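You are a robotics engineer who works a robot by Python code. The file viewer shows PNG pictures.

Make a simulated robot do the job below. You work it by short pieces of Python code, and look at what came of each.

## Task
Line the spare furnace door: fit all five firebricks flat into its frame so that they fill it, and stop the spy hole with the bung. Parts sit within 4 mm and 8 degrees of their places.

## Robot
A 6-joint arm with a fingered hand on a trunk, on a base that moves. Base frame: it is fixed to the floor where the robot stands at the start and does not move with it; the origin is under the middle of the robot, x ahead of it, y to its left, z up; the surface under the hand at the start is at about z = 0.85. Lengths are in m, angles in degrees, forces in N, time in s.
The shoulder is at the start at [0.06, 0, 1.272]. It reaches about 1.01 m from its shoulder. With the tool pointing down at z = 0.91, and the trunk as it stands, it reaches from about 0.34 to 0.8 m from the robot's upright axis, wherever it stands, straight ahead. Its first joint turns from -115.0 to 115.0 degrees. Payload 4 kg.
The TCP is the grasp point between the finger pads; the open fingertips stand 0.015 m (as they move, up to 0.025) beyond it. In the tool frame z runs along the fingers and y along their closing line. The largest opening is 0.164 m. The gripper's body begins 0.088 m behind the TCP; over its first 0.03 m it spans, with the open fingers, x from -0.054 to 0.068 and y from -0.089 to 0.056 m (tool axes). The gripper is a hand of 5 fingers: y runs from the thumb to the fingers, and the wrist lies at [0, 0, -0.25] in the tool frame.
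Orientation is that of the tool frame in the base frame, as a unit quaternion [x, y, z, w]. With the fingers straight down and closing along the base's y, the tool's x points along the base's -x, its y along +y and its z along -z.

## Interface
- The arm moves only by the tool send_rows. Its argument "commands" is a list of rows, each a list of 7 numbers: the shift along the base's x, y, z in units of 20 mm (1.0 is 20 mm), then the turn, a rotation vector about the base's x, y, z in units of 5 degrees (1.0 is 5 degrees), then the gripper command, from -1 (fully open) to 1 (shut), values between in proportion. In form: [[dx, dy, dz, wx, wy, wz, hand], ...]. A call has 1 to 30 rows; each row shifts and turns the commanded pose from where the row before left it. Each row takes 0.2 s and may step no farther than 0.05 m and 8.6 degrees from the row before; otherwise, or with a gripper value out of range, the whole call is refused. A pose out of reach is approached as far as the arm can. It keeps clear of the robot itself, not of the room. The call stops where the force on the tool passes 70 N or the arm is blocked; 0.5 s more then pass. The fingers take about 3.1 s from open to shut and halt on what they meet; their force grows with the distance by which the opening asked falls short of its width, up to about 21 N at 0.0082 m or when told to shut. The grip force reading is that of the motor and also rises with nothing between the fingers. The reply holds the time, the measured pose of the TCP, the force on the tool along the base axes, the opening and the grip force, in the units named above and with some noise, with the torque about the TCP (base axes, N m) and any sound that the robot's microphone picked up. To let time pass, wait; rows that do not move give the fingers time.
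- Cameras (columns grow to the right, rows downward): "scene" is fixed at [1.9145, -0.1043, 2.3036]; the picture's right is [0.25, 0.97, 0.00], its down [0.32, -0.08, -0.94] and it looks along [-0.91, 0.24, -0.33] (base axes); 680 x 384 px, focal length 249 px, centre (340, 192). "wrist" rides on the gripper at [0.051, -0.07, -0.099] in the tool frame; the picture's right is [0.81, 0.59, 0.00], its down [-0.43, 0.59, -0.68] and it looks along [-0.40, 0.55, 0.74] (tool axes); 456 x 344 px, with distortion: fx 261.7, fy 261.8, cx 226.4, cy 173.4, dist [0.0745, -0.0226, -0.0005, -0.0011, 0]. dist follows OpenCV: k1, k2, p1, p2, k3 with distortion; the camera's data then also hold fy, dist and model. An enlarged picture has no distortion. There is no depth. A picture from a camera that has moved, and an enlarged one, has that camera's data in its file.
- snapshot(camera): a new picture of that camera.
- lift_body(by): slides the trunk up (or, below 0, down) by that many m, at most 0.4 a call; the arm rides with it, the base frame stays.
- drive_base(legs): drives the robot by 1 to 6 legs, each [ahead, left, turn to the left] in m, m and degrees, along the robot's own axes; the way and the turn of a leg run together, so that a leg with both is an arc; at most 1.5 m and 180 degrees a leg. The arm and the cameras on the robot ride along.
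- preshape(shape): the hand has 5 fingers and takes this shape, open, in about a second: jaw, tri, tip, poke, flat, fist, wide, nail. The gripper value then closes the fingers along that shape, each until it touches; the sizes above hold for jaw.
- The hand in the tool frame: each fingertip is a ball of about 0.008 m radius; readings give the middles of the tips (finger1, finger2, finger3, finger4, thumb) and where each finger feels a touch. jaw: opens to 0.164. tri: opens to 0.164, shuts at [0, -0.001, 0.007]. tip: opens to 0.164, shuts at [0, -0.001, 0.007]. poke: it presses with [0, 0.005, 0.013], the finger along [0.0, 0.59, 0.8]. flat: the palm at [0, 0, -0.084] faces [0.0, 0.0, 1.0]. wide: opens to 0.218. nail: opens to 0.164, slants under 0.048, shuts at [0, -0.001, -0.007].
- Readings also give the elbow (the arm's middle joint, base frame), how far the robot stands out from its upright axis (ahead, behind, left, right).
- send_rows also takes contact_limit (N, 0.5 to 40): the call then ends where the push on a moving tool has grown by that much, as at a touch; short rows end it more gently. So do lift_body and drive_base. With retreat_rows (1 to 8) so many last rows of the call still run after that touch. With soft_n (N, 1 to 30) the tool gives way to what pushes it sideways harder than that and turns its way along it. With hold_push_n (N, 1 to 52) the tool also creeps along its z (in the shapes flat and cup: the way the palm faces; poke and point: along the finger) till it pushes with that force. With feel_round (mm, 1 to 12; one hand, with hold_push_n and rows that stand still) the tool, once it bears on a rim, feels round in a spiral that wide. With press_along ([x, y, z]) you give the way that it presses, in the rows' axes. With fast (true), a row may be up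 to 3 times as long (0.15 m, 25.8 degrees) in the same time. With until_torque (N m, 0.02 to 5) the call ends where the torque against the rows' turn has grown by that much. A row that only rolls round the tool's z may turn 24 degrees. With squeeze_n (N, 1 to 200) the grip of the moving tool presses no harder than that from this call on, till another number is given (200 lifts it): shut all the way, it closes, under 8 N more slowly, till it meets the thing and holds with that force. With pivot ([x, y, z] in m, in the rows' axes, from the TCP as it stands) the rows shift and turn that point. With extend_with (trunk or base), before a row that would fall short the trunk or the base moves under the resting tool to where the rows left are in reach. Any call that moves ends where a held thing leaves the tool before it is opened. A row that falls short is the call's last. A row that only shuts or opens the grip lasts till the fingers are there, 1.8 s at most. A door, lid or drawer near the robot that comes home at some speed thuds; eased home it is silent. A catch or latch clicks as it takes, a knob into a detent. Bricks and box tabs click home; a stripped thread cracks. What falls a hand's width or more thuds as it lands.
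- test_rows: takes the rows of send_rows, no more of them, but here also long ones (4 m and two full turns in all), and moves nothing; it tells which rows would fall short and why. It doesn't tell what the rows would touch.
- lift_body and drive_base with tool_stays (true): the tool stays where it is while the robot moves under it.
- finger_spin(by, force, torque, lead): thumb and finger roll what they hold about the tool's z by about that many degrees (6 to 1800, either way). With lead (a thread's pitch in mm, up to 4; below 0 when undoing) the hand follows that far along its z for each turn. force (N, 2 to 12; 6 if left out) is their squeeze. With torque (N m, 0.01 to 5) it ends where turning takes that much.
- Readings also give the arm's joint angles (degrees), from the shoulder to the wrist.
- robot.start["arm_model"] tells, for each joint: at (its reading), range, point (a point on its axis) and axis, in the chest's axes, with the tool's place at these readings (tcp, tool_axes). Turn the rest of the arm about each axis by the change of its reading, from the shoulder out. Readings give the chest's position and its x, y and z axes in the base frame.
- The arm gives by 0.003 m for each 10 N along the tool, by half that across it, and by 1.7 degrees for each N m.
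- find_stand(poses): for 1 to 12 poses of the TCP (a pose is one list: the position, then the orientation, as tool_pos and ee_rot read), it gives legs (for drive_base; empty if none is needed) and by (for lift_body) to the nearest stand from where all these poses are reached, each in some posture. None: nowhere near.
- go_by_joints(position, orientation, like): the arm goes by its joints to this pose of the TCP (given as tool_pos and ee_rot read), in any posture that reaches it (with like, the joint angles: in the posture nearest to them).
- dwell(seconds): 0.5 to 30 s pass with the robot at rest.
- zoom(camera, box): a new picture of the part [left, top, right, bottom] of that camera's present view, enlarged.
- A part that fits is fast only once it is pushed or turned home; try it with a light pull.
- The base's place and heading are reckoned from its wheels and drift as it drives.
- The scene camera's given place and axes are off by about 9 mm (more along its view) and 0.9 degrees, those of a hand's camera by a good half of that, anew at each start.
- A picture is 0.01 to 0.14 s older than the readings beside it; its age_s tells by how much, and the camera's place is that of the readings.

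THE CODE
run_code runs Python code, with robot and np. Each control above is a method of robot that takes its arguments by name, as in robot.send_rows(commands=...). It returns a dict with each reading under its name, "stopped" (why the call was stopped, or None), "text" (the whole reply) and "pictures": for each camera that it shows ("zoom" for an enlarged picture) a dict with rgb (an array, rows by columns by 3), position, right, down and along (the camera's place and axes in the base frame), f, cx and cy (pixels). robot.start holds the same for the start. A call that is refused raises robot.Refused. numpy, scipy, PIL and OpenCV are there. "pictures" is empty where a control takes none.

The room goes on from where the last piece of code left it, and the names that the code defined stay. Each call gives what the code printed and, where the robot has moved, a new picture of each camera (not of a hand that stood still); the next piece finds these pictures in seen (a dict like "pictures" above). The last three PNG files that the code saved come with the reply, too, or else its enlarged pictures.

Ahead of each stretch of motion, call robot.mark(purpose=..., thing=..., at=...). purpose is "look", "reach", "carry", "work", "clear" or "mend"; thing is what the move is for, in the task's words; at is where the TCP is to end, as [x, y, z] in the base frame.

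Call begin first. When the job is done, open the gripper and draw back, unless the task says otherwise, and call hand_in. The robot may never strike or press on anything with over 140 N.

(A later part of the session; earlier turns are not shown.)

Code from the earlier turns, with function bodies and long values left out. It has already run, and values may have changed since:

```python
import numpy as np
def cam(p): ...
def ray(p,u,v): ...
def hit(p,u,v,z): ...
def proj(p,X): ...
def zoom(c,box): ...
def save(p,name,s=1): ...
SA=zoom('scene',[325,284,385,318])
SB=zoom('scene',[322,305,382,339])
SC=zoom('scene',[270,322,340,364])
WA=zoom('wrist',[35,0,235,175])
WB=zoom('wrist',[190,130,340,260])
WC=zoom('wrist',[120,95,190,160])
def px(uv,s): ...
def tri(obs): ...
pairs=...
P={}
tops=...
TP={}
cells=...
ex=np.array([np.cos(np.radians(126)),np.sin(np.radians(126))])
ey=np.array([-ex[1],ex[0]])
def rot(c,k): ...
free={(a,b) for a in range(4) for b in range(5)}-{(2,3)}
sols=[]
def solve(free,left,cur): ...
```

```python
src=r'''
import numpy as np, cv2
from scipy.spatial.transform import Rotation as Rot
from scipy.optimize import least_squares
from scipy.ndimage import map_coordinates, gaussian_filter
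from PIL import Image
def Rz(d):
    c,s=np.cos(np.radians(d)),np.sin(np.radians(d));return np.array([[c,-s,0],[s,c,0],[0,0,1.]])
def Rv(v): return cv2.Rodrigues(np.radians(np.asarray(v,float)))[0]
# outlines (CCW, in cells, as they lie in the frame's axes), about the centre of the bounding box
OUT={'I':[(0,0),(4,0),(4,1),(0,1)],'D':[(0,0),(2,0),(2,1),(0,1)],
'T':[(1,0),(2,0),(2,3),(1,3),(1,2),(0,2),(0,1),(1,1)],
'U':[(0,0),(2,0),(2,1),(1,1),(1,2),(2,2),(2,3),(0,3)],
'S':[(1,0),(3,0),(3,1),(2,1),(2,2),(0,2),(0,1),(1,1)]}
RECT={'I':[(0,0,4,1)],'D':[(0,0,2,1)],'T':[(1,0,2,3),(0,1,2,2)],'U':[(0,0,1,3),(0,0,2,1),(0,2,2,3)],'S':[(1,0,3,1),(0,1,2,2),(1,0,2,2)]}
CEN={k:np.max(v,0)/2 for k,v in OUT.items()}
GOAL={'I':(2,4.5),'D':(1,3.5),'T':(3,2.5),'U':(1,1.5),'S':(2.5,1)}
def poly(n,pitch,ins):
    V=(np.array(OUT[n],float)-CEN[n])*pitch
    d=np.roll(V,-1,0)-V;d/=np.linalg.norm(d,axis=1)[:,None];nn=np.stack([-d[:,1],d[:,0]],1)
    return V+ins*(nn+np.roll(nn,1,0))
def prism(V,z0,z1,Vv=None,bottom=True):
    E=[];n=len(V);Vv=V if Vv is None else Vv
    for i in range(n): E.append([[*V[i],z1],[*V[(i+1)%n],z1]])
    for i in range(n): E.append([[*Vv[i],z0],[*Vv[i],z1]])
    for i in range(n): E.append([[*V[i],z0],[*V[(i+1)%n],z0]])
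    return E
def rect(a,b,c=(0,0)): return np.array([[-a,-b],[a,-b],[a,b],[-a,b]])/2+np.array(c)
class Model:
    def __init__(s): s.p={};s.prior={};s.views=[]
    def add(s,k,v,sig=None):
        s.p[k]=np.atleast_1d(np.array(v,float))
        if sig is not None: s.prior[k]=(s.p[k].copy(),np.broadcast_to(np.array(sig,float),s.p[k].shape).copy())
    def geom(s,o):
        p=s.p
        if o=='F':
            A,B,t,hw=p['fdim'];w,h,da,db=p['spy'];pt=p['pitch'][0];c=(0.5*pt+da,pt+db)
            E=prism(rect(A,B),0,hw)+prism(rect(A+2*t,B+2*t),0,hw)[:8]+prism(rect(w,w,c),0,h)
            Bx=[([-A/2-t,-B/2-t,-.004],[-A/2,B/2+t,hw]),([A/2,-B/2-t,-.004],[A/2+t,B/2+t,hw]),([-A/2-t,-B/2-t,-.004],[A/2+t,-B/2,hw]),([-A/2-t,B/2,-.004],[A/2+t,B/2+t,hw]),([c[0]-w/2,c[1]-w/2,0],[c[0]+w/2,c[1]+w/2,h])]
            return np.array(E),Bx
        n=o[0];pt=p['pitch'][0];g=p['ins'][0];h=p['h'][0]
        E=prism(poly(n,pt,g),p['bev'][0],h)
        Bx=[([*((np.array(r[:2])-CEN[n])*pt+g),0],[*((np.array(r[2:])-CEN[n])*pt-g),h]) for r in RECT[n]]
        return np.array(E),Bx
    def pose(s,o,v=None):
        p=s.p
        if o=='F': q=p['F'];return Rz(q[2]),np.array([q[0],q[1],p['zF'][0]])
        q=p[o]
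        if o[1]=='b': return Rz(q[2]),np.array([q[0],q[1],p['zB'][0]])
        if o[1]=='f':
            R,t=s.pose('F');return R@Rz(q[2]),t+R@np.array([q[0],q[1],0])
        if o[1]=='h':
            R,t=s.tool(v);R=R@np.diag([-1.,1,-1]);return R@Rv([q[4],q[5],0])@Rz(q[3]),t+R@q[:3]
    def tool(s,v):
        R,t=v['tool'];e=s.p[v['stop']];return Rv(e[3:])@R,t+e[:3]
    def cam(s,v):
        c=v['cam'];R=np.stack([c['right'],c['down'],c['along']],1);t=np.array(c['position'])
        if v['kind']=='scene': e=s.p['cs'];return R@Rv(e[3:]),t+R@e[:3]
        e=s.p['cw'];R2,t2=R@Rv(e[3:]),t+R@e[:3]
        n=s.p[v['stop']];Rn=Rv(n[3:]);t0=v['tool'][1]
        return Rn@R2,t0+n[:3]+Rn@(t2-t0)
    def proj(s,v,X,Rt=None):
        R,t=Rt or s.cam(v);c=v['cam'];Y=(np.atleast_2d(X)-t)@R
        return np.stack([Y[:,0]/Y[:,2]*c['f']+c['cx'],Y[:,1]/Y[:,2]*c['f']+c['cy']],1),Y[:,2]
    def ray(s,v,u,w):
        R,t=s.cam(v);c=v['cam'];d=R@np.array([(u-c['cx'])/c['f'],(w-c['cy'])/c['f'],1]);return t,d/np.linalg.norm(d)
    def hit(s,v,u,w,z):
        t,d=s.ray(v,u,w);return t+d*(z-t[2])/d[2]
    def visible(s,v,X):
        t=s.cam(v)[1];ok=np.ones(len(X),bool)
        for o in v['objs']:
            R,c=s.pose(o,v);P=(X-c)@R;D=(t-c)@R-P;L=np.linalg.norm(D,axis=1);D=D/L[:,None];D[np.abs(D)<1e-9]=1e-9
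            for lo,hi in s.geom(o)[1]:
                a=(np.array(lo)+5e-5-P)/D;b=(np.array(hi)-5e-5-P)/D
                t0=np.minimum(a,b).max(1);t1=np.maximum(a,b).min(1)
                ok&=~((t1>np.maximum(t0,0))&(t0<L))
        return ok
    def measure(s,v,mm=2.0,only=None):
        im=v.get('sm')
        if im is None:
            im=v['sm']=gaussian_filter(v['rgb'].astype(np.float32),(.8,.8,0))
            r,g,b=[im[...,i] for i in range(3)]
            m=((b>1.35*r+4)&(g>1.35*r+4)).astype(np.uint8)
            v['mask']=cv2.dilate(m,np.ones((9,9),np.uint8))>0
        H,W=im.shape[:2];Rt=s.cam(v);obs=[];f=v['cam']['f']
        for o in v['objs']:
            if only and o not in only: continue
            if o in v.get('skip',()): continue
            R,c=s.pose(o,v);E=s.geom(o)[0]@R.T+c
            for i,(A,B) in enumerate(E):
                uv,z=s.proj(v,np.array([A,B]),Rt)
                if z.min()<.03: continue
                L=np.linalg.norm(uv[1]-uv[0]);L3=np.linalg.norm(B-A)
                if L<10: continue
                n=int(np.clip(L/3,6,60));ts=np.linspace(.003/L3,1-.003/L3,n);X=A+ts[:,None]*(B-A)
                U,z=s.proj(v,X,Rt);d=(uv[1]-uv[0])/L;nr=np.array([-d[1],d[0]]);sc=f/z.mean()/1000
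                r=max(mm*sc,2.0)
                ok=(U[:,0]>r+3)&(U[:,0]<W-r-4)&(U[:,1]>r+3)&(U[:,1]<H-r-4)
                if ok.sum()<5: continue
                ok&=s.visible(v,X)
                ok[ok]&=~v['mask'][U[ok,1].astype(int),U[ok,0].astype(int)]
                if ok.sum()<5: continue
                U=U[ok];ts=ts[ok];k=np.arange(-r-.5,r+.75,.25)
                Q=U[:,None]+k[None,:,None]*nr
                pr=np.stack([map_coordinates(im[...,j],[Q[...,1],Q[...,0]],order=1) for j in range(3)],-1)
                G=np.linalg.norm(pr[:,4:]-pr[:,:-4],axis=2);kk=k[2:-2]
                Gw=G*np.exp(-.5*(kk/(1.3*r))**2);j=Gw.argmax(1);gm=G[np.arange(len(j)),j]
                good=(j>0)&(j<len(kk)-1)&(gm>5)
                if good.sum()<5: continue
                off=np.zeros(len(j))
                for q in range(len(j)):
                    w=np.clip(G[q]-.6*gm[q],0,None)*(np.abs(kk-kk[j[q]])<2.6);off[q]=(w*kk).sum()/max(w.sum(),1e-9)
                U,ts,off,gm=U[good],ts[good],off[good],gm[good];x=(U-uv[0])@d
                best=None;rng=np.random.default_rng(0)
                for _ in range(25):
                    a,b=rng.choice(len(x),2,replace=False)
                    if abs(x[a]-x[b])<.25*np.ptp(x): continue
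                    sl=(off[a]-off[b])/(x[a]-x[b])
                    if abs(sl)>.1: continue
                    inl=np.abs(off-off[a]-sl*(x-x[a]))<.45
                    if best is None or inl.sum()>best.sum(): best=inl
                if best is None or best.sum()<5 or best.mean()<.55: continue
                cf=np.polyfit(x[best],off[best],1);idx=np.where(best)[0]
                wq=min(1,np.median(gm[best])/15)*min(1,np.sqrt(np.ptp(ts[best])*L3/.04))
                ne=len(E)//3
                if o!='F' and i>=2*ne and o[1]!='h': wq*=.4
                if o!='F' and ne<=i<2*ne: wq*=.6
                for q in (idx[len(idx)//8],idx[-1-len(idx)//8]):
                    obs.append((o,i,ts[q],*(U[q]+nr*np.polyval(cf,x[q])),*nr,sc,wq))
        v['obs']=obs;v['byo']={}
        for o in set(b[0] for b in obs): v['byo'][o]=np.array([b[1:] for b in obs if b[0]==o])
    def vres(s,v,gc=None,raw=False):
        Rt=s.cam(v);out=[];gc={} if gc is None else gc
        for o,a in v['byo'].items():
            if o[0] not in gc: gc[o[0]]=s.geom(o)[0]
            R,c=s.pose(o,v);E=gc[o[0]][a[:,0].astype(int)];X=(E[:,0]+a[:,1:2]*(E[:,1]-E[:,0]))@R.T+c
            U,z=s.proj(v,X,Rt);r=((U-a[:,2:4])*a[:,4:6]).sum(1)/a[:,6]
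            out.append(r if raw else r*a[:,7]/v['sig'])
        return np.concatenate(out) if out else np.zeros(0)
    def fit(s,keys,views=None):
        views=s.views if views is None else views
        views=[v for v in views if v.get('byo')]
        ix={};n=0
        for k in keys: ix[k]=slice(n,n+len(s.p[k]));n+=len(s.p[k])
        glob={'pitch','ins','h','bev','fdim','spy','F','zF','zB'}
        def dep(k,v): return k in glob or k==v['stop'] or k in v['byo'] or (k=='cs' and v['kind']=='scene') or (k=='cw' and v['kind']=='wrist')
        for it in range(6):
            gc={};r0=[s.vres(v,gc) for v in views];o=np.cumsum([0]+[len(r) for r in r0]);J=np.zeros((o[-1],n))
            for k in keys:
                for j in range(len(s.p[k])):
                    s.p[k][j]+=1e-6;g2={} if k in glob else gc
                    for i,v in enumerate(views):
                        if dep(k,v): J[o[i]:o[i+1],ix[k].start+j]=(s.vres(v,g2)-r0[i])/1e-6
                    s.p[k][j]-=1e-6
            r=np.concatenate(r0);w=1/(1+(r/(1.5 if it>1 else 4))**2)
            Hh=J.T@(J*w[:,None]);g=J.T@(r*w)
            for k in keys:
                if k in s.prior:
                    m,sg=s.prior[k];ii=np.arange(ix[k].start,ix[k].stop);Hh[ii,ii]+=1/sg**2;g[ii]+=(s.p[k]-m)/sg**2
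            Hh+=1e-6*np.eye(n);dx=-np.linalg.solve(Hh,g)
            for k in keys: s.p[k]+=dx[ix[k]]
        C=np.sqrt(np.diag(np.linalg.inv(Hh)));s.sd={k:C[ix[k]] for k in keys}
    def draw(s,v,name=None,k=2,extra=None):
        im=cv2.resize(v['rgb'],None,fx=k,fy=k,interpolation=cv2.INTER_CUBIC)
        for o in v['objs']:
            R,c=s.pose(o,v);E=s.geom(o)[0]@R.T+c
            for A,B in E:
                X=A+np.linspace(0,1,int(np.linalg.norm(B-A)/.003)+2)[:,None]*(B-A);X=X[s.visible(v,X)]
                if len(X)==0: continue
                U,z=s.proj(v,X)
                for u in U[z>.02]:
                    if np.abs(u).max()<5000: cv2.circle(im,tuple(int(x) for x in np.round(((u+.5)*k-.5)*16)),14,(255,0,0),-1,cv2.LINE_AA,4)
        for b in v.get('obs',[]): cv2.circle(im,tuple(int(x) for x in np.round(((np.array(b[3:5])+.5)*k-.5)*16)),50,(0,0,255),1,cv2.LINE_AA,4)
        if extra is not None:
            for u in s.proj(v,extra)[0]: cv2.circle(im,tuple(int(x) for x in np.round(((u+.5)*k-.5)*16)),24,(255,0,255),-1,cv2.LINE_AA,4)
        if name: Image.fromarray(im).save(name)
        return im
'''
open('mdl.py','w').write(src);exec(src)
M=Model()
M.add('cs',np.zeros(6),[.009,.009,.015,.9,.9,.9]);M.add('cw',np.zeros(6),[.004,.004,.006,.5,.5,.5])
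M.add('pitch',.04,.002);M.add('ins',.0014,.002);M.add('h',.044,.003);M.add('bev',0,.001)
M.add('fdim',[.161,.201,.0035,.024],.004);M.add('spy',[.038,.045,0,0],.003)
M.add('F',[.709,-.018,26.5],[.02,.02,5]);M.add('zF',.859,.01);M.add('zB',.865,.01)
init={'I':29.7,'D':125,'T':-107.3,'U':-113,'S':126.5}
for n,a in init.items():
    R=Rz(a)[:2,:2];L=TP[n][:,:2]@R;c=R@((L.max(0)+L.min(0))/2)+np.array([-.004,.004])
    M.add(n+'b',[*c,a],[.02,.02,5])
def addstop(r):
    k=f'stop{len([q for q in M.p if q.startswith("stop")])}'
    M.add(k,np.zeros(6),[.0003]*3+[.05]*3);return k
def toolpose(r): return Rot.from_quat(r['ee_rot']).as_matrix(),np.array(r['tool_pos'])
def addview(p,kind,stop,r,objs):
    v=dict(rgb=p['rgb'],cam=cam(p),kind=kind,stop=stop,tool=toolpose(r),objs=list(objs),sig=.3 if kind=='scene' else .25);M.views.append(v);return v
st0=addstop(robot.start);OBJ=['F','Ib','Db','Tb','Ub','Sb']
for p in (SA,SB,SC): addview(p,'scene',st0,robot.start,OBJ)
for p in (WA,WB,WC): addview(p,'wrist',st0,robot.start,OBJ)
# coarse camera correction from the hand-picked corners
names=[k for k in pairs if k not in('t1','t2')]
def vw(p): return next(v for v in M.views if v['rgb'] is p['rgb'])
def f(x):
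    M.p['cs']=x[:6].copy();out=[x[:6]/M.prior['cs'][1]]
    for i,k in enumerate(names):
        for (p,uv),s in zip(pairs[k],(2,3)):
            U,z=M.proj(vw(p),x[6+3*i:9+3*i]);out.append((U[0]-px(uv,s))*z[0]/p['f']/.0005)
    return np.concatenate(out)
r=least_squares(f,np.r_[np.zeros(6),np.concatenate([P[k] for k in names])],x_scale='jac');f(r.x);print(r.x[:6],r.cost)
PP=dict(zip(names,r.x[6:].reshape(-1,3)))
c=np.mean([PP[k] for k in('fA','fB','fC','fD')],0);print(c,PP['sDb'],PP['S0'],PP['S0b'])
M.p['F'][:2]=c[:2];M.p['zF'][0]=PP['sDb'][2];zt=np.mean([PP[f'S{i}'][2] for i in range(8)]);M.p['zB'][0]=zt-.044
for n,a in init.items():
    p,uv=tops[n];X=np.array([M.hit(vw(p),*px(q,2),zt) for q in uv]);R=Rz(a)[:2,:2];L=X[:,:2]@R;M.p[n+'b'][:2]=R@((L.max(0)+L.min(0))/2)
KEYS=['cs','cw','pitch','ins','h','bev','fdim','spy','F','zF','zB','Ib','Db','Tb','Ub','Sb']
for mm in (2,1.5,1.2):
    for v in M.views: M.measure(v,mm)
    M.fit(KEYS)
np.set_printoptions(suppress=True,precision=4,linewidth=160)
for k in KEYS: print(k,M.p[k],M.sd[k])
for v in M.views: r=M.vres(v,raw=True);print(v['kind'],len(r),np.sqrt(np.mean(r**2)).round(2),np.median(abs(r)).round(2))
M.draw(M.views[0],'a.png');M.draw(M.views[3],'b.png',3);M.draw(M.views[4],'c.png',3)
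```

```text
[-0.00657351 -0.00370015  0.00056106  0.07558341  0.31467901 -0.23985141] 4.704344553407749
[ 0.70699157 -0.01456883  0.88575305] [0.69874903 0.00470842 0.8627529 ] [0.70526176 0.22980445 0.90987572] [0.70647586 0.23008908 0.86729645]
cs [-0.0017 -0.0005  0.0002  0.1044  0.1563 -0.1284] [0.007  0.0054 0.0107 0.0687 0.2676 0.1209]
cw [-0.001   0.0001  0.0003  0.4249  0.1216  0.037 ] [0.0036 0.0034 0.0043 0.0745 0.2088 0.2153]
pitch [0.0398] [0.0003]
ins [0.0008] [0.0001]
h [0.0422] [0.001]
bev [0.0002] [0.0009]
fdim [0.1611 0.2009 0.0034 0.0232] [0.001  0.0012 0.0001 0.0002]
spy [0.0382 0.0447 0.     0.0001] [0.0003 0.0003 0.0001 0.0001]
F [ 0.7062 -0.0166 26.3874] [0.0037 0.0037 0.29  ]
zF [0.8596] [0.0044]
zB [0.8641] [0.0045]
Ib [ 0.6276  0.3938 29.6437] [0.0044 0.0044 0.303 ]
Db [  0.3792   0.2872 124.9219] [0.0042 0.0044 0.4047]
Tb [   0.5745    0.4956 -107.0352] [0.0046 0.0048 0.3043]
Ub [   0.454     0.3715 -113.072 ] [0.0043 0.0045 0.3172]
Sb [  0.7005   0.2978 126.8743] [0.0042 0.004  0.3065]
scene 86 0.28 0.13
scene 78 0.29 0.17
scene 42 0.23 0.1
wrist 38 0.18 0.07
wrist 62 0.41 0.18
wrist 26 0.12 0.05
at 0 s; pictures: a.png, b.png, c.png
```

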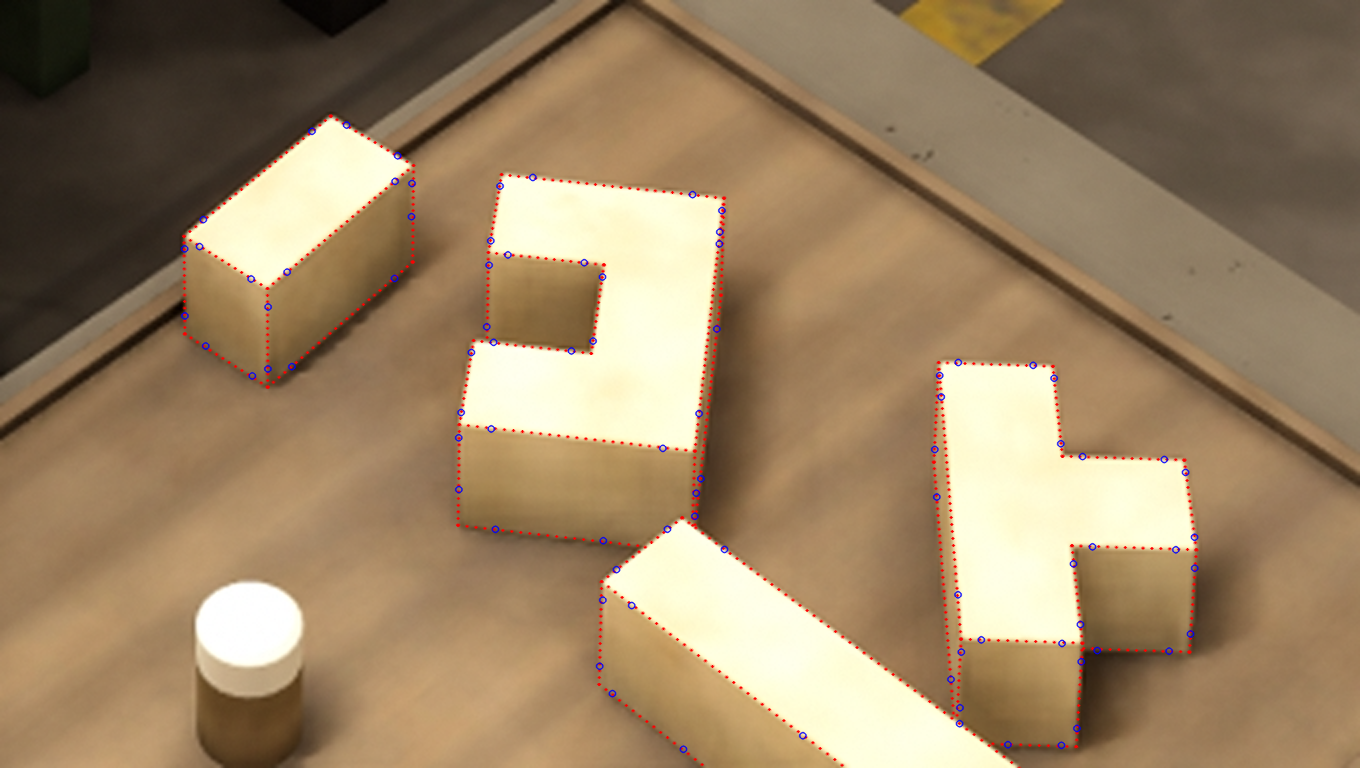

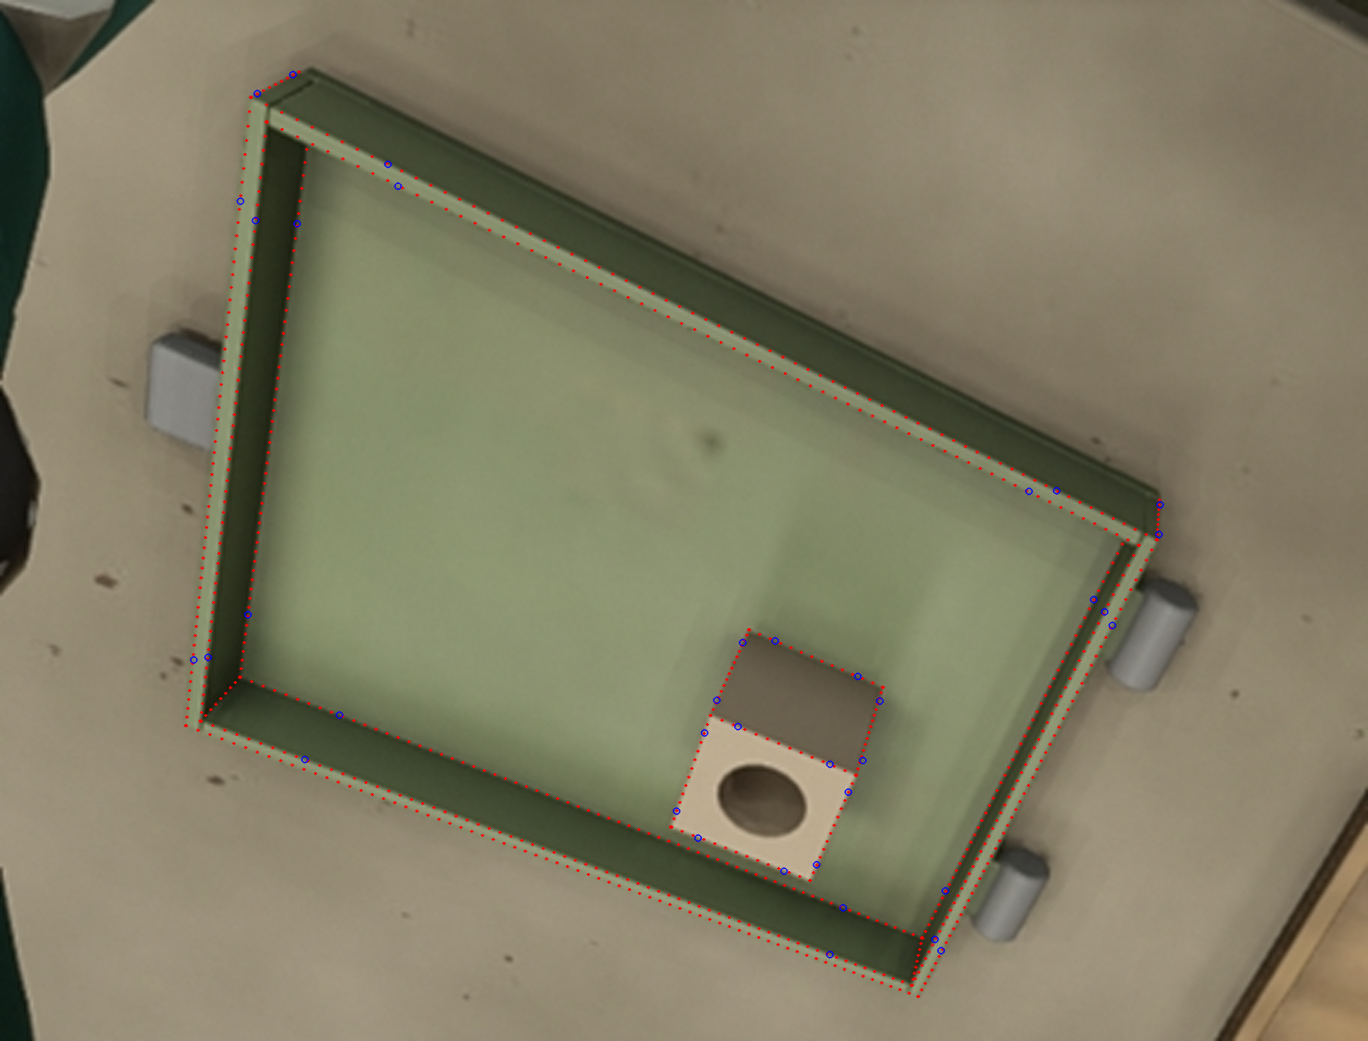

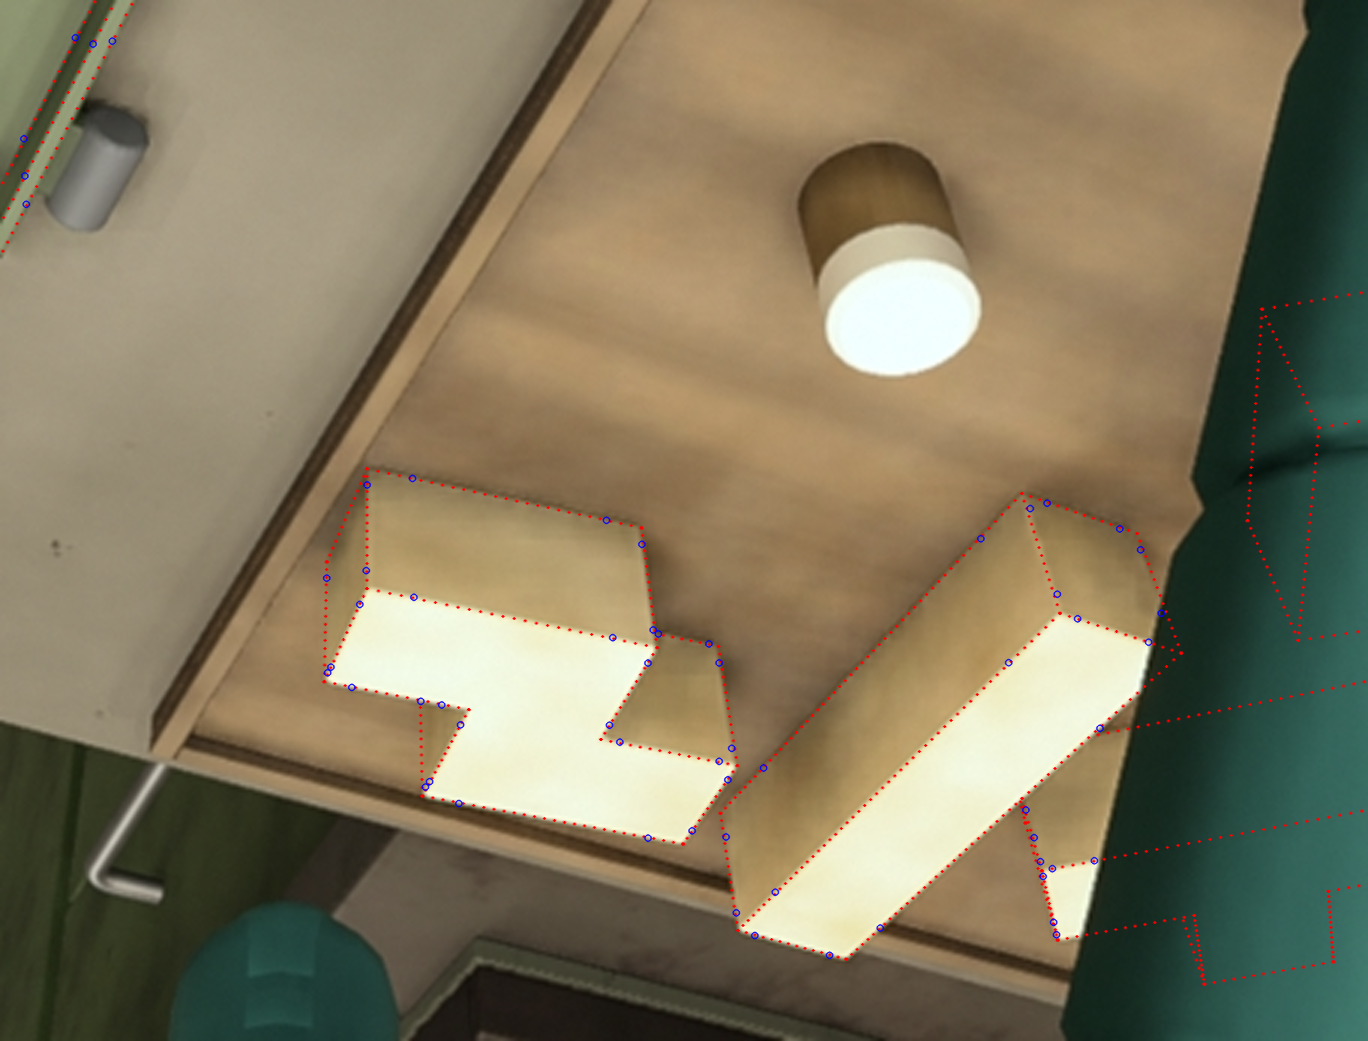

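```python
robot.mark(purpose='reach',thing='short firebrick',at=[0.379,0.287,0.905])
r=robot.preshape(shape='tri');print(r['text']);last=r
```

```text
clock: 0.9
tool_pos: [0.5195, -0.0231, 1.158]
ee_rot: [-0.001, 1.0, -0.001, -0.001]
ft_force: [0.4, -0.4, 0.0]
ft_torque: [-0.02, 0.0, -0.01]
grip_width: 0.1639
grasp_force: 0.0
shape: tri
fingertips: [[0.1115, -0.0357, -0.0102], [0.0528, 0.0731, 0.0071], [-0.0534, 0.0733, 0.0074], [-0.1121, -0.0359, -0.0097], [-0.0004, -0.0905, 0.0065]]
joint angles: [3.0, 11.1, 0.0, 114.2, -0.1, 54.8, -93.0]
elbow: [0.1657, -0.0072, 1.6108]
trunk travel left (down, up): [-0.8, 0.19]
robot x, y, heading: [-0.0016, 0.0046, 0.1]
stands out: [0.644, 0.308, 0.308, 0.308]
chest position: [0.0017, 0.0008, 1.2716]
chest axes: [[1.0, 0.0, -0.0011], [0.0, 1.0, -0.0008], [0.0011, 0.0008, 1.0]]
at 1 s; pictures: scene, wrist
```

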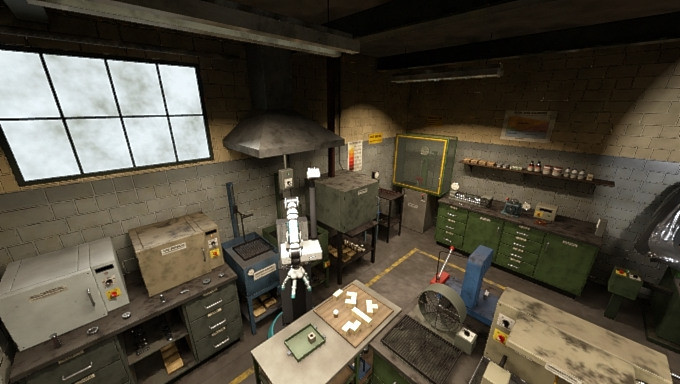

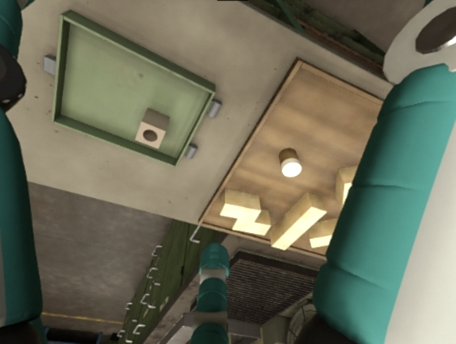

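```python
def Rtool(phi): return Rz(phi-90)@np.diag([-1.,1,-1])
def phiof(R): return np.degrees(np.arctan2(R[1,1],R[0,1]))
def gval(w): return float(np.clip(1-2*w/0.164,-1,1))
state=dict(phi=90.,g=-1.)
def curphi():
    a=phiof(toolpose(last)[0]);return a+360*np.round((state['phi']-a)/360)
def plan(pts,phi,g=None,vmax=.04,wmax=8.,rot=(0,1),gr=(0,1),tilt=None,level=True,nmin=2):
    """Bezier path from the present pose through control points pts; the turn runs along with it"""
    R0,p0=toolpose(last);C=np.array([p0]+[np.array(q,float) for q in pts]);ph0=curphi()
    u=np.linspace(0,1,400);B=np.repeat(C[None],400,0)
    while B.shape[1]>1: B=B[:,:-1]*(1-u[:,None,None])+B[:,1:]*u[:,None,None]
    B=B[:,0];S=np.r_[0,np.cumsum(np.linalg.norm(np.diff(B,axis=0),axis=1))]+u*1e-9
    e0=Rot.from_matrix(R0@Rtool(ph0).T).as_rotvec();e1=np.zeros(3) if tilt is None else np.radians(tilt)
    if not level: e1=e0
    g0=state['g'];g=g0 if g is None else g
    def ease(t,a=.22):
        t=np.clip(t,0,1);return np.where(t<a,t*t/(2*a),np.where(t>1-a,1-a-(1-t)**2/(2*a),t-a/2))/(1-a)
    for n in range(nmin,200):
        t=np.arange(n+1)/n;s=ease(t)*S[-1];Pp=np.stack([np.interp(s,S,B[:,i]) for i in range(3)],1)
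        w=ease((t-rot[0])/(rot[1]-rot[0]),.12);ph=ph0+(phi-ph0)*w
        if np.linalg.norm(np.diff(Pp,axis=0),axis=1).max()<=vmax and np.abs(np.diff(ph)).max()<=wmax: break
    Rs=[Rot.from_rotvec(e0+(e1-e0)*k).as_matrix()@Rtool(a) for a,k in zip(ph,ease(t))]
    gs=g0+(g-g0)*np.clip((t-gr[0])/(gr[1]-gr[0]),0,1)
    rows=[[*((Pp[i+1]-Pp[i])/.02),*(np.degrees(Rot.from_matrix(Rs[i+1]@Rs[i].T).as_rotvec())/5),gs[i+1]] for i in range(n)]
    return [[float(x) for x in q] for q in rows],phi,g
def brief(r):
    R,p=toolpose(r);tl=np.degrees(Rot.from_matrix(R@Rtool(phiof(R)).T).as_rotvec())
    print('t',r['clock'],'stop',r['stopped'],'pos',p,'phi %.2f'%phiof(R),'tilt',tl[:2].round(2),'F',r['ft_force'],'T',r['ft_torque'],'w',r['grip_width'],'gf',r['grasp_force'])
    ex=[l for l in r['text'].split('\n') if l.split(':')[0] not in('clock','tool_pos','ee_rot','ft_force','ft_torque','grip_width','grasp_force','shape','elbow','trunk travel left (down, up)','robot x, y, heading','stands out','chest position','chest axes')]
    print('   '+' | '.join(ex))
def run(pl,**kw):
    global last
    rows,phi,g=pl
    for i in range(0,len(rows),30):
        last=robot.send_rows(commands=rows[i:i+30],**kw)
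        if last['stopped']: break
    state.update(phi=phi,g=g);brief(last);return last
def boxof(v,X,pad=6,lim=(456,344),minw=0):
    U,z=M.proj(v,X);U=U[z>.02];lo=U.min(0)-pad;hi=U.max(0)+pad
    lo=np.maximum(lo,0);hi=np.minimum(hi,lim)
    if (hi-lo).min()<12: return None
    return [int(lo[0]),int(lo[1]),int(hi[0]),int(hi[1])]
def look(objs,wr=(),sc=(),r=None):
    """enlarged pictures of the named objects from both cameras, added to the model"""
    r=r or last;st=addstop(r);out=[]
    for kind,lst,lim,pad in(('wrist',wr,(456,344),12),('scene',sc,(680,384),2)):
        if not lst: continue
        p=robot.snapshot(camera=kind)['pictures'][kind];v0=dict(cam=cam(p),kind=kind,stop=st,tool=toolpose(r))
        for grp in lst:
            if isinstance(grp[0],str) or isinstance(grp,str):
                grp=[grp] if isinstance(grp,str) else grp
                X=np.concatenate([M.geom(o)[0].reshape(-1,3)@M.pose(o,v0)[0].T+M.pose(o,v0)[1] for o in grp]);b=boxof(v0,X,pad,lim)
            else: b=list(grp)
            if b is None: print('not in view',kind,grp);continue
            out.append(addview(zoom(kind,b),kind,st,r,objs))
    return st,out
def refit(vs,keys,mms=(3,2,1.3),views=None):
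    for mm in mms:
        for v in vs: M.measure(v,mm)
        M.fit(keys,views)
    for v in vs: r=M.vres(v,raw=True);print(v['kind'],{o:len(a) for o,a in v['byo'].items()},np.sqrt(np.mean(r**2)).round(2) if len(r) else None,np.median(abs(r)).round(2) if len(r) else None)
def show(keys):
    for k in keys: print(k,M.p[k],M.sd.get(k))
def sheet(vs,name,k=2,cols=2,draw=True):
    ims=[M.draw(v,None,k) if draw else cv2.resize(v['rgb'],None,fx=k,fy=k,interpolation=cv2.INTER_CUBIC) for v in vs];h=max(i.shape[0] for i in ims);w=max(i.shape[1] for i in ims)
    cols=min(cols,len(ims));rows=-(-len(ims)//cols);S=np.zeros((h*rows,w*cols,3),np.uint8)
    for j,i in enumerate(ims): S[j//cols*h:j//cols*h+i.shape[0],j%cols*w:j%cols*w+i.shape[1]]=i
    Image.fromarray(S).save(name)
d=M.p['Db']
pl=plan([[0.45,0.12,1.13],[d[0]+.01,d[1]-.04,1.04]],48,gval(.085))
print(len(pl[0]),robot.test_rows(commands=pl[0])['text'])
run(pl)
st,vs=look(OBJ,wr=['Db','Ub','Ib','Tb','Sb'])
sheet(vs,'a.png',cols=3,k=1)
```

```text
11 every row is in reach
fingertips at the last pose, as now bent (base frame): [[0.28, 0.294, 1.05], [0.397, 0.335, 1.034], [0.475, 0.264, 1.034], [0.446, 0.144, 1.051], [0.327, 0.179, 1.033]]
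t 4.2 stop None pos [0.3866 0.2473 1.0402] phi 47.91 tilt [-0.23 -0.28] F [0.7, 0.0, -0.5] T [0.01, -0.01, 0.0] w 0.0844 gf 0.1
   fingertips: [[0.1131, -0.0371, -0.0106], [0.0286, 0.0397, 0.0078], [-0.03, 0.0407, 0.0068], [-0.1132, -0.0369, -0.0106], [-0.0001, -0.0492, 0.0067]] | joint angles: [-37.2, 17.0, 0.0, 127.5, -0.6, 35.4, -10.2] | joints allow a turn about the tool's z of: [180.0, -160.0]
at 4 s; pictures: scene, wrist, a.png
```

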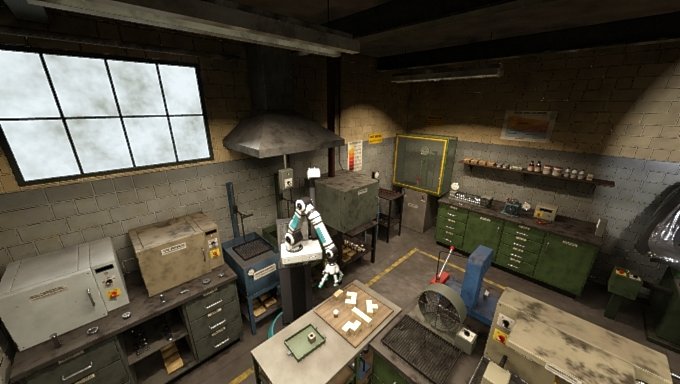

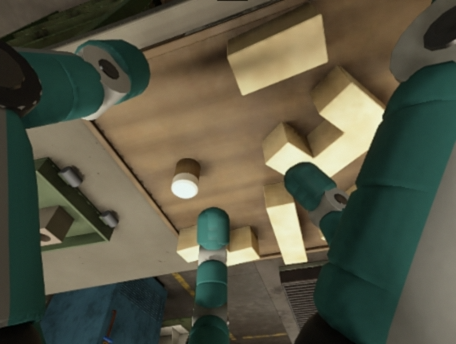

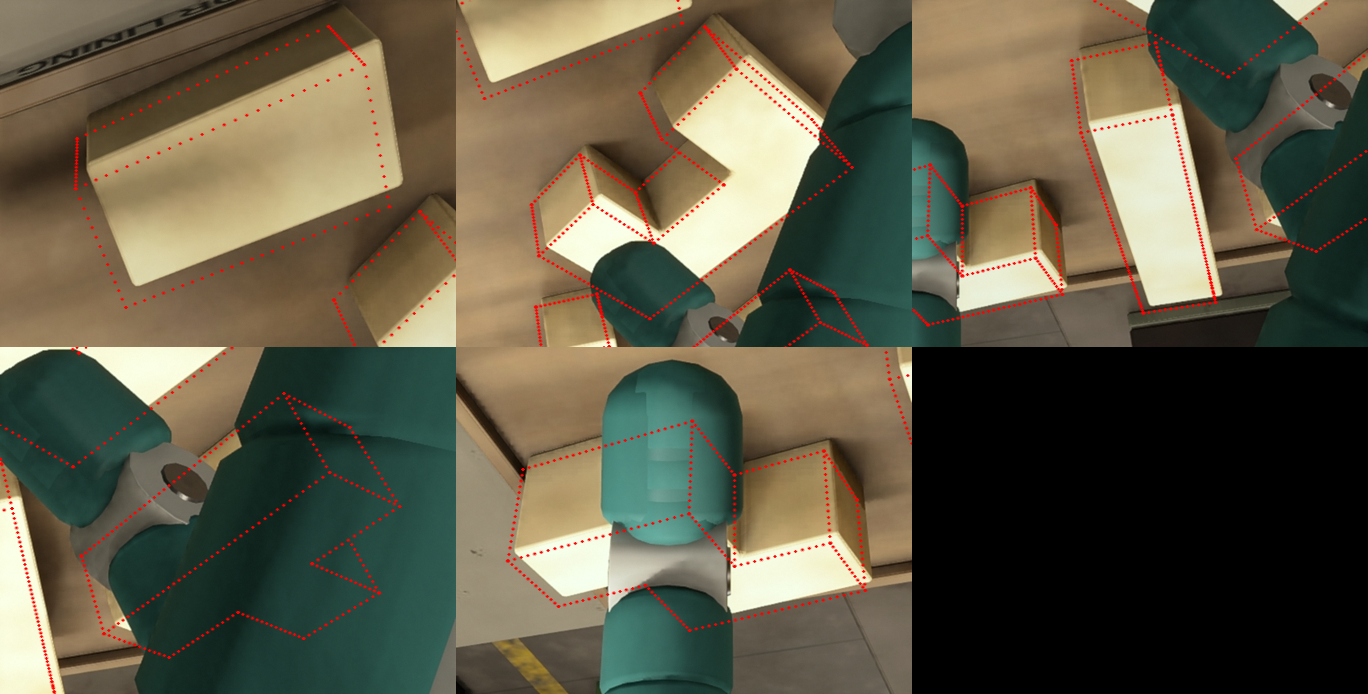

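```python
M.views.remove(vs[3]);vs.pop(3)
vs.append(addview(zoom('wrist',[30,150,130,260]),'wrist',st,last,OBJ))
# seed with a few hand-picked corners
def corner_seed(items,keys):
    sz=[len(M.p[k]) for k in keys]
    def f(x):
        i=0
        for k,n in zip(keys,sz): M.p[k]=x[i:i+n].copy();i+=n
        out=[(M.p[k]-M.prior[k][0])/M.prior[k][1] for k in keys if k in M.prior]
        for v,o,e,uv in items:
            R,c=M.pose(o,v);U,z=M.proj(v,R@M.geom(o)[0][e,0]+c);out.append((U[0]-uv)*z[0]/v['cam']['f']/.0005)
        out+=[M.vres(v) for v in M.views if v.get('byo')]
        return np.concatenate(out)
    r=least_squares(f,np.concatenate([M.p[k] for k in keys]),x_scale='jac',max_nfev=15);f(r.x)
def near(v,o,uv):
    R,c=M.pose(o,v);E=M.geom(o)[0];n=len(E)//3 if o!='F' else len(E);U,z=M.proj(v,E[:n,0]@R.T+c);return int(np.linalg.norm(U-uv,axis=1).argmin())
items=[(vs[0],'Db',near(vs[0],'Db',a),b) for a,b in[((126,308),(134,288)),((389,210),(404,184)),((76,189),(87,167))]]
items+=[(vs[2],'Ib',near(vs[2],'Ib',a),b) for a,b in[((232,313),(238,306)),((304,300),(310,293))]]
corner_seed(items,['cs','cw','F','zF','zB','Ib','Db','Tb','Ub','Sb'])
STOPS=[st0,st]
refit(vs,KEYS+STOPS,(2,1.5,1.2));refit(M.views,KEYS+STOPS,(1.2,));show(KEYS+STOPS)
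sheet(vs,'a.png',cols=3,k=1)
```

```text
Traceback (most recent call last):
  File "code10", line 2, in <module>
    M.views.remove(vs[3]);vs.pop(3)
    ~~~~~~~~~~~~~~^^^^^^^
ValueError: The truth value of an array with more than one element is ambiguous. Use a.any() or a.all()
at 4 s; pictures: none, as the robot has not moved
```

```python
def dropview(v): M.views[:]=[q for q in M.views if q is not v]
dropview(vs.pop(3))
vs.append(addview(zoom('wrist',[30,150,130,260]),'wrist',st,last,OBJ))
def corner_seed(items,keys):
    sz=[len(M.p[k]) for k in keys]
    def f(x):
        i=0
        for k,n in zip(keys,sz): M.p[k]=x[i:i+n].copy();i+=n
        out=[(M.p[k]-M.prior[k][0])/M.prior[k][1] for k in keys if k in M.prior]
        for v,o,e,uv in items:
            R,c=M.pose(o,v);U,z=M.proj(v,R@M.geom(o)[0][e,0]+c);out.append((U[0]-uv)*z[0]/v['cam']['f']/.0005)
        out+=[M.vres(v) for v in M.views if v.get('byo')]
        return np.concatenate(out)
    r=least_squares(f,np.concatenate([M.p[k] for k in keys]),x_scale='jac',max_nfev=15);f(r.x)
def near(v,o,uv):
    R,c=M.pose(o,v);E=M.geom(o)[0];n=len(E)//3 if o!='F' else len(E);U,z=M.proj(v,E[:n,0]@R.T+c);return int(np.linalg.norm(U-uv,axis=1).argmin())
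items=[(vs[0],'Db',near(vs[0],'Db',a),b) for a,b in[((126,308),(134,288)),((389,210),(404,184)),((76,189),(87,167))]]
items+=[(vs[2],'Ib',near(vs[2],'Ib',a),b) for a,b in[((232,313),(238,306)),((304,300),(310,293))]]
corner_seed(items,['cs','cw','F','zF','zB','Ib','Db','Tb','Ub','Sb'])
STOPS=[st0,st]
refit(vs,KEYS+STOPS,(2,1.5,1.2));refit(M.views,KEYS+STOPS,(1.2,));show(KEYS+STOPS)
sheet(vs,'a.png',cols=3,k=1)
```

```text
wrist {'Db': 14, 'Ub': 6} 0.25 0.07
wrist {'Tb': 2, 'Db': 4, 'Ub': 34, 'Ib': 4} 0.31 0.12
wrist {'Tb': 2, 'Ub': 4, 'Sb': 18, 'Ib': 12} 0.29 0.18
wrist {'Sb': 26} 0.35 0.25
wrist {'F': 26} 0.13 0.09
scene {'Tb': 30, 'Db': 18, 'Ub': 28, 'Ib': 10} 0.3 0.13
scene {'Tb': 22, 'Ib': 18, 'Sb': 30, 'F': 4, 'Ub': 4} 0.31 0.15
scene {'F': 40, 'Sb': 2} 0.28 0.1
wrist {'F': 38} 0.18 0.07
wrist {'Tb': 8, 'Sb': 30, 'F': 6, 'Ib': 18} 0.43 0.18
wrist {'F': 26} 0.13 0.07
wrist {'Db': 14, 'Ub': 6} 0.25 0.07
wrist {'Tb': 2, 'Db': 4, 'Ub': 34, 'Ib': 4} 0.3 0.13
wrist {'Tb': 2, 'Ub': 4, 'Sb': 18, 'Ib': 12} 0.28 0.17
wrist {'Sb': 24} 0.34 0.24
wrist {'F': 26} 0.14 0.09
cs [ 0.0081 -0.0042  0.0006  0.0489  0.0256 -0.2196] [0.0054 0.0044 0.0056 0.042  0.2381 0.1021]
cw [ 0.0044  0.0021  0.0043  0.392   0.2452 -0.1377] [0.0023 0.0028 0.0031 0.0528 0.1771 0.1929]
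pitch [0.04] [0.0002]
ins [0.0008] [0.]
h [0.0424] [0.001]
bev [0.0001] [0.0009]
fdim [0.1615 0.2015 0.0034 0.0233] [0.0006 0.0007 0.0001 0.0002]
spy [0.0383 0.0447 0.     0.0001] [0.0002 0.0002 0.0001 0.0001]
F [ 0.7048 -0.0089 26.5983] [0.0015 0.0013 0.2582]
zF [0.8572] [0.0038]
zB [0.8613] [0.0039]
Ib [ 0.6245  0.4026 29.8767] [0.0012 0.0012 0.2653]
Db [  0.3758   0.2949 124.9411] [0.0017 0.002  0.3023]
Tb [   0.5708    0.5047 -106.8807] [0.0016 0.0015 0.2754]
Ub [   0.4506    0.3797 -112.9482] [0.0015 0.0017 0.2729]
Sb [  0.6978   0.3066 127.1056] [0.0009 0.0009 0.2731]
stop0 [-0.0001 -0.      0.     -0.0092  0.0188  0.0114] [0.0003 0.0003 0.0003 0.0416 0.0442 0.0406]
stop1 [ 0.0001 -0.     -0.     -0.0069 -0.0157 -0.0097] [0.0003 0.0003 0.0003 0.0425 0.0432 0.0405]
at 4 s; pictures: a.png
```

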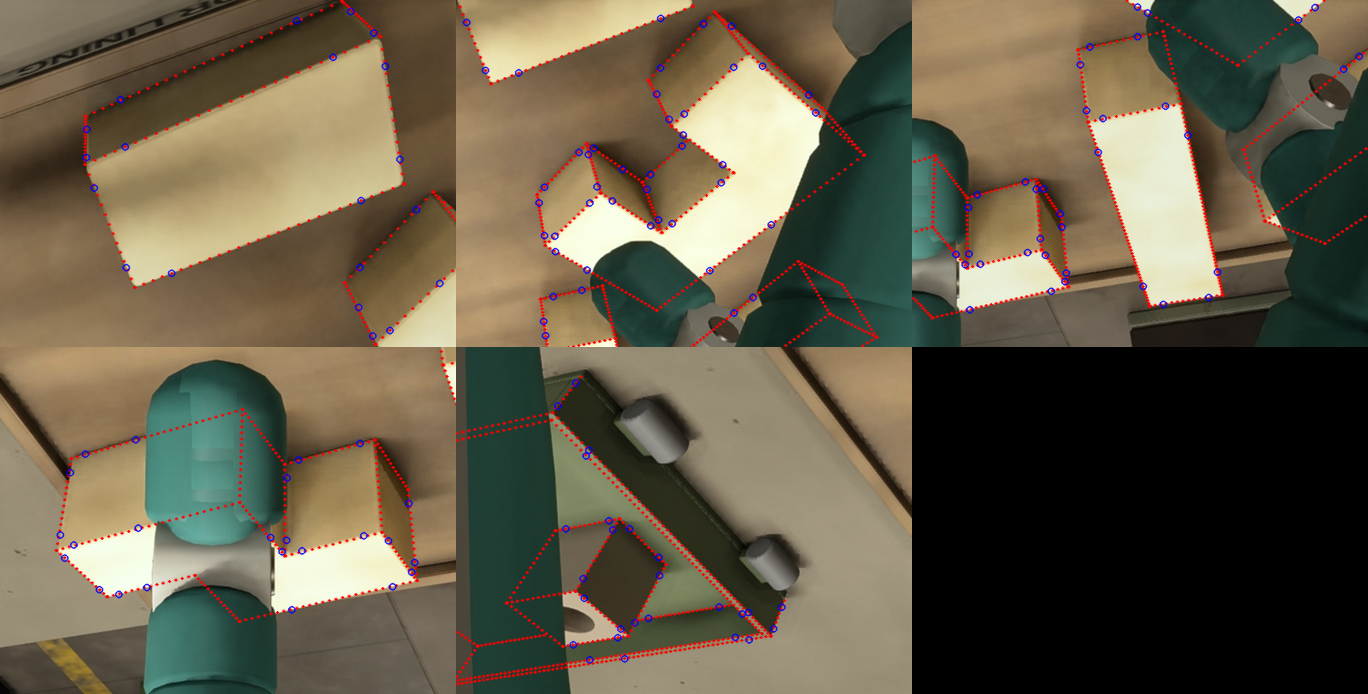

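```python
def tipsW(r):
    R,t=toolpose(r);return np.array(r['fingertips'])@R.T+t
def sym(r_): return np.array([[r_*np.cos(np.radians(a)),r_*np.sin(np.radians(a)),.007] for a in(54,126,-90)])
R,t=toolpose(last);TW=sym(last['grip_width']/2+.008)@R.T+t
ims=[];tv=[]
for kind in('wrist','scene'):
    p=robot.snapshot(camera=kind)['pictures'][kind];v0=dict(cam=cam(p),kind=kind,stop=st,tool=toolpose(last))
    for X in TW:
        U,z=M.proj(v0,X);h=.022*p['f']/z[0] if kind=='wrist' else 5
        q=zoom(kind,[int(U[0,0]-h),int(max(0,U[0,1]-h)),int(U[0,0]+h+1),int(U[0,1]+h+1)]);v=dict(rgb=q['rgb'],cam=cam(q),kind=kind,stop=st,tool=toolpose(last),objs=[]);tv.append(v)
        o=M.cam(v)[1];d=(X-o)/np.linalg.norm(X-o);a=np.cross(d,[0,0,1]);a/=np.linalg.norm(a);b=np.cross(d,a);th=np.linspace(0,2*np.pi,40)[:,None]
        im=M.draw(v,None,1,extra=np.r_[X[None],X+.008*(np.cos(th)*a+np.sin(th)*b)])
        ims.append(im if kind=='wrist' else im[18:365,112:568])
Image.fromarray(np.vstack([np.hstack(ims[:3]),np.hstack(ims[3:])])).save('a.png')
```

```text
at 4 s; pictures: a.png
```

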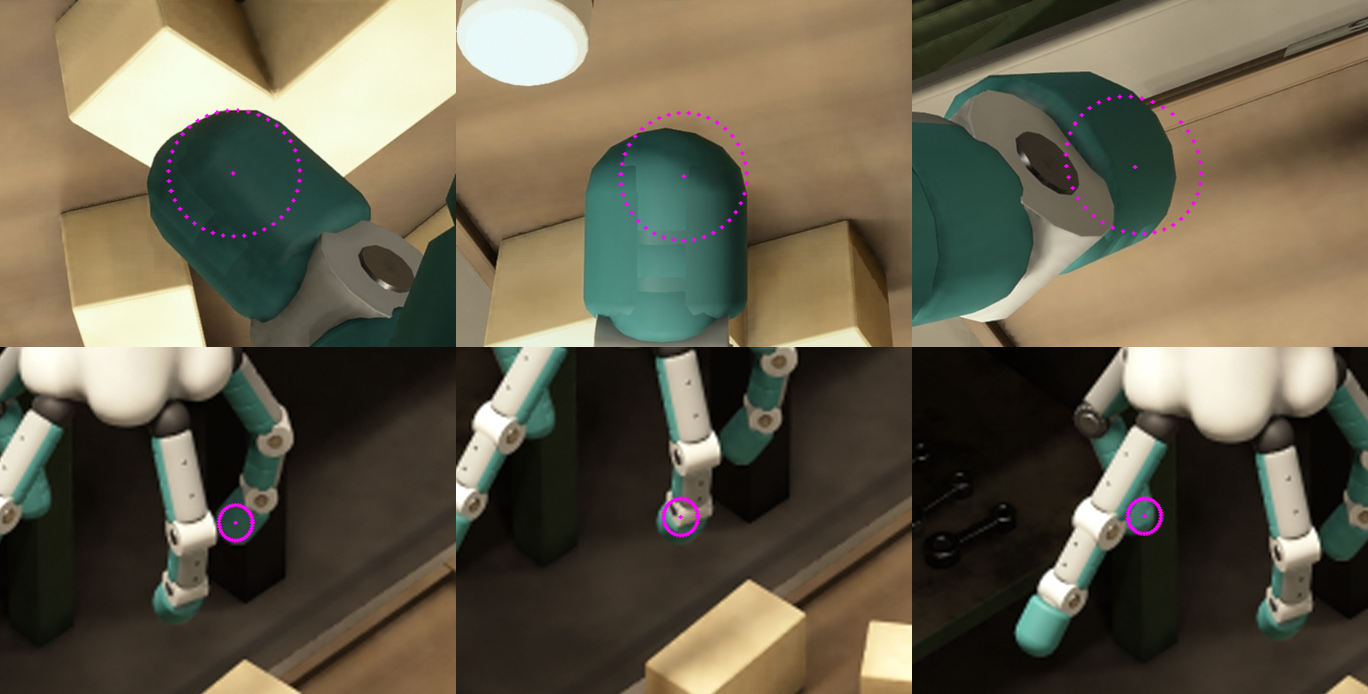

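```python
sil=[[(148,184),(150,162),(164,138),(185,122),(212,110),(156,212)],
[(129,187),(134,166),(148,147),(178,132),(208,128),(241,136),(270,153),(284,172),(290,192)],
[(175,72),(222,89),(247,115),(262,145),(263,175),(257,205),(235,231)]]
cw0=M.p['cw'].copy();c=tv[0]['cam'];Rc=np.stack([c['right'],c['down'],c['along']],1);Rt,tt=toolpose(last)
print('cam offset in tool axes',Rt.T@Rc@cw0[:3],'nominal',Rt.T@(c['position']-tt))
for dz in(0,-.001,-.002,-.003):
    def f(x):
        M.p['cw']=cw0.copy();M.p['cw'][:3]+=Rc.T@Rt@x[:3];out=[]
        C=(sym(last['grip_width']/2+.008+x[3])+[0,0,dz])@Rt.T+tt
        for v,X,s,rad in zip(tv,C,sil,(x[4],x[4],x[5])):
            for uv in s:
                o,d=M.ray(v,*uv);out.append((np.linalg.norm(np.cross(X-o,d))-rad)/.0002)
        return np.r_[out,x[:2]/.001]
    r=least_squares(f,[0,0,0,.001,.01,.01],x_scale=.001);print(dz,r.x*1000,r.cost)
M.p['cw']=cw0
```

```text
cam offset in tool axes [0.001  0.0062 0.0017] nominal [ 0.0511 -0.0689 -0.0993]
0 [ 1.4227  2.2869  4.3456  1.578  10.2812  9.6274] 34.71115990700747
-0.001 [ 1.4225  2.2867  3.3454  1.5782 10.2813  9.6275] 34.71071983625069
-0.002 [ 1.4223  2.2866  2.3452  1.5783 10.2813  9.6275] 34.71027982307475
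-0.003 [ 1.4221  2.2864  1.345   1.5785 10.2813  9.6275] 34.70983986747526
at 4 s; pictures: none, as the robot has not moved
```

```python
M.prior['zF']=(np.array([.8543]),np.array([.001]));M.prior['bev']=(np.array([.0008]),np.array([.0003]))
M.fit(KEYS+STOPS);show(['cs','cw','F','zF','zB','h','Db'])
def dirv(a): return np.array([np.cos(np.radians(a)),np.sin(np.radians(a)),0])
def topB(): return M.p['zB'][0]+M.p['h'][0]+.0005
d=M.p['Db'];phi=d[2]-90;tg=np.array([d[0],d[1],topB()-.010+.007])+.00285*dirv(phi);print(tg,phi)
robot.mark(purpose='reach',thing='short firebrick',at=tg.tolist())
pl=plan([tg+[0,0,.11],tg+[0,0,.07],tg],phi,gval(.074),vmax=.028,rot=(0,.6),gr=(0,.4))
run(pl)
st,vs=look(OBJ,wr=['Db'],sc=[[326,280,356,300]]);STOPS.append(st)
refit(vs,KEYS+STOPS,(2.5,1.5,1.2));show(['cs','cw','F','zF','zB','Db'])
sheet(vs,'a.png',cols=2,k=1)
```

```text
cs [ 0.008  -0.0022  0.0005  0.0473  0.0289 -0.2188] [0.0054 0.0036 0.0056 0.0419 0.238  0.1021]
cw [ 0.0045  0.0002  0.0059  0.3936  0.2443 -0.1347] [0.0023 0.0011 0.0022 0.0528 0.177  0.1928]
F [ 0.7047 -0.0091 26.5949] [0.0015 0.0013 0.2581]
zF [0.8545] [0.001]
zB [0.8579] [0.0011]
h [0.0431] [0.0004]
Db [  0.3756   0.2949 124.938 ] [0.0017 0.002  0.3022]
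[0.3779 0.2965 0.8985] 34.93802559313659
t 6.3 stop None pos [0.3853 0.2966 0.9119] phi 34.84 tilt [ 0.41 -2.67] F [4.7, -1.4, 35.5] T [-0.23, -1.47, -0.01] w 0.0746 gf 0.1
   fingertips: [[0.1103, -0.0359, -0.0088], [0.0264, 0.0374, 0.0059], [-0.0273, 0.0335, 0.0018], [-0.1127, -0.0359, -0.0105], [-0.0001, -0.0444, 0.0061]] | touch: [-, -, [-0.0284, 0.0292, 0.0107], -, -] | joint angles: [-43.2, 38.2, 0.0, 120.7, -4.6, 19.0, 12.7] | joints allow a turn about the tool's z of: [160.0, -180.0]
wrist {'Db': 2, 'Ub': 10} 0.67 0.47
scene {'Db': 4, 'Ub': 18} 0.44 0.18
cs [ 0.008  -0.0012  0.0018  0.0605  0.0261 -0.2157] [0.0053 0.0031 0.0049 0.0405 0.2336 0.0999]
cw [ 0.0045  0.      0.0062  0.3832  0.2437 -0.1405] [0.0022 0.001  0.0018 0.0525 0.1738 0.1891]
F [ 0.7045 -0.009  26.5973] [0.0014 0.0011 0.2532]
zF [0.8545] [0.001]
zB [0.8579] [0.001]
Db [  0.3757   0.2948 124.9488] [0.0013 0.0019 0.2988]
at 6 s; pictures: scene, wrist, a.png
```

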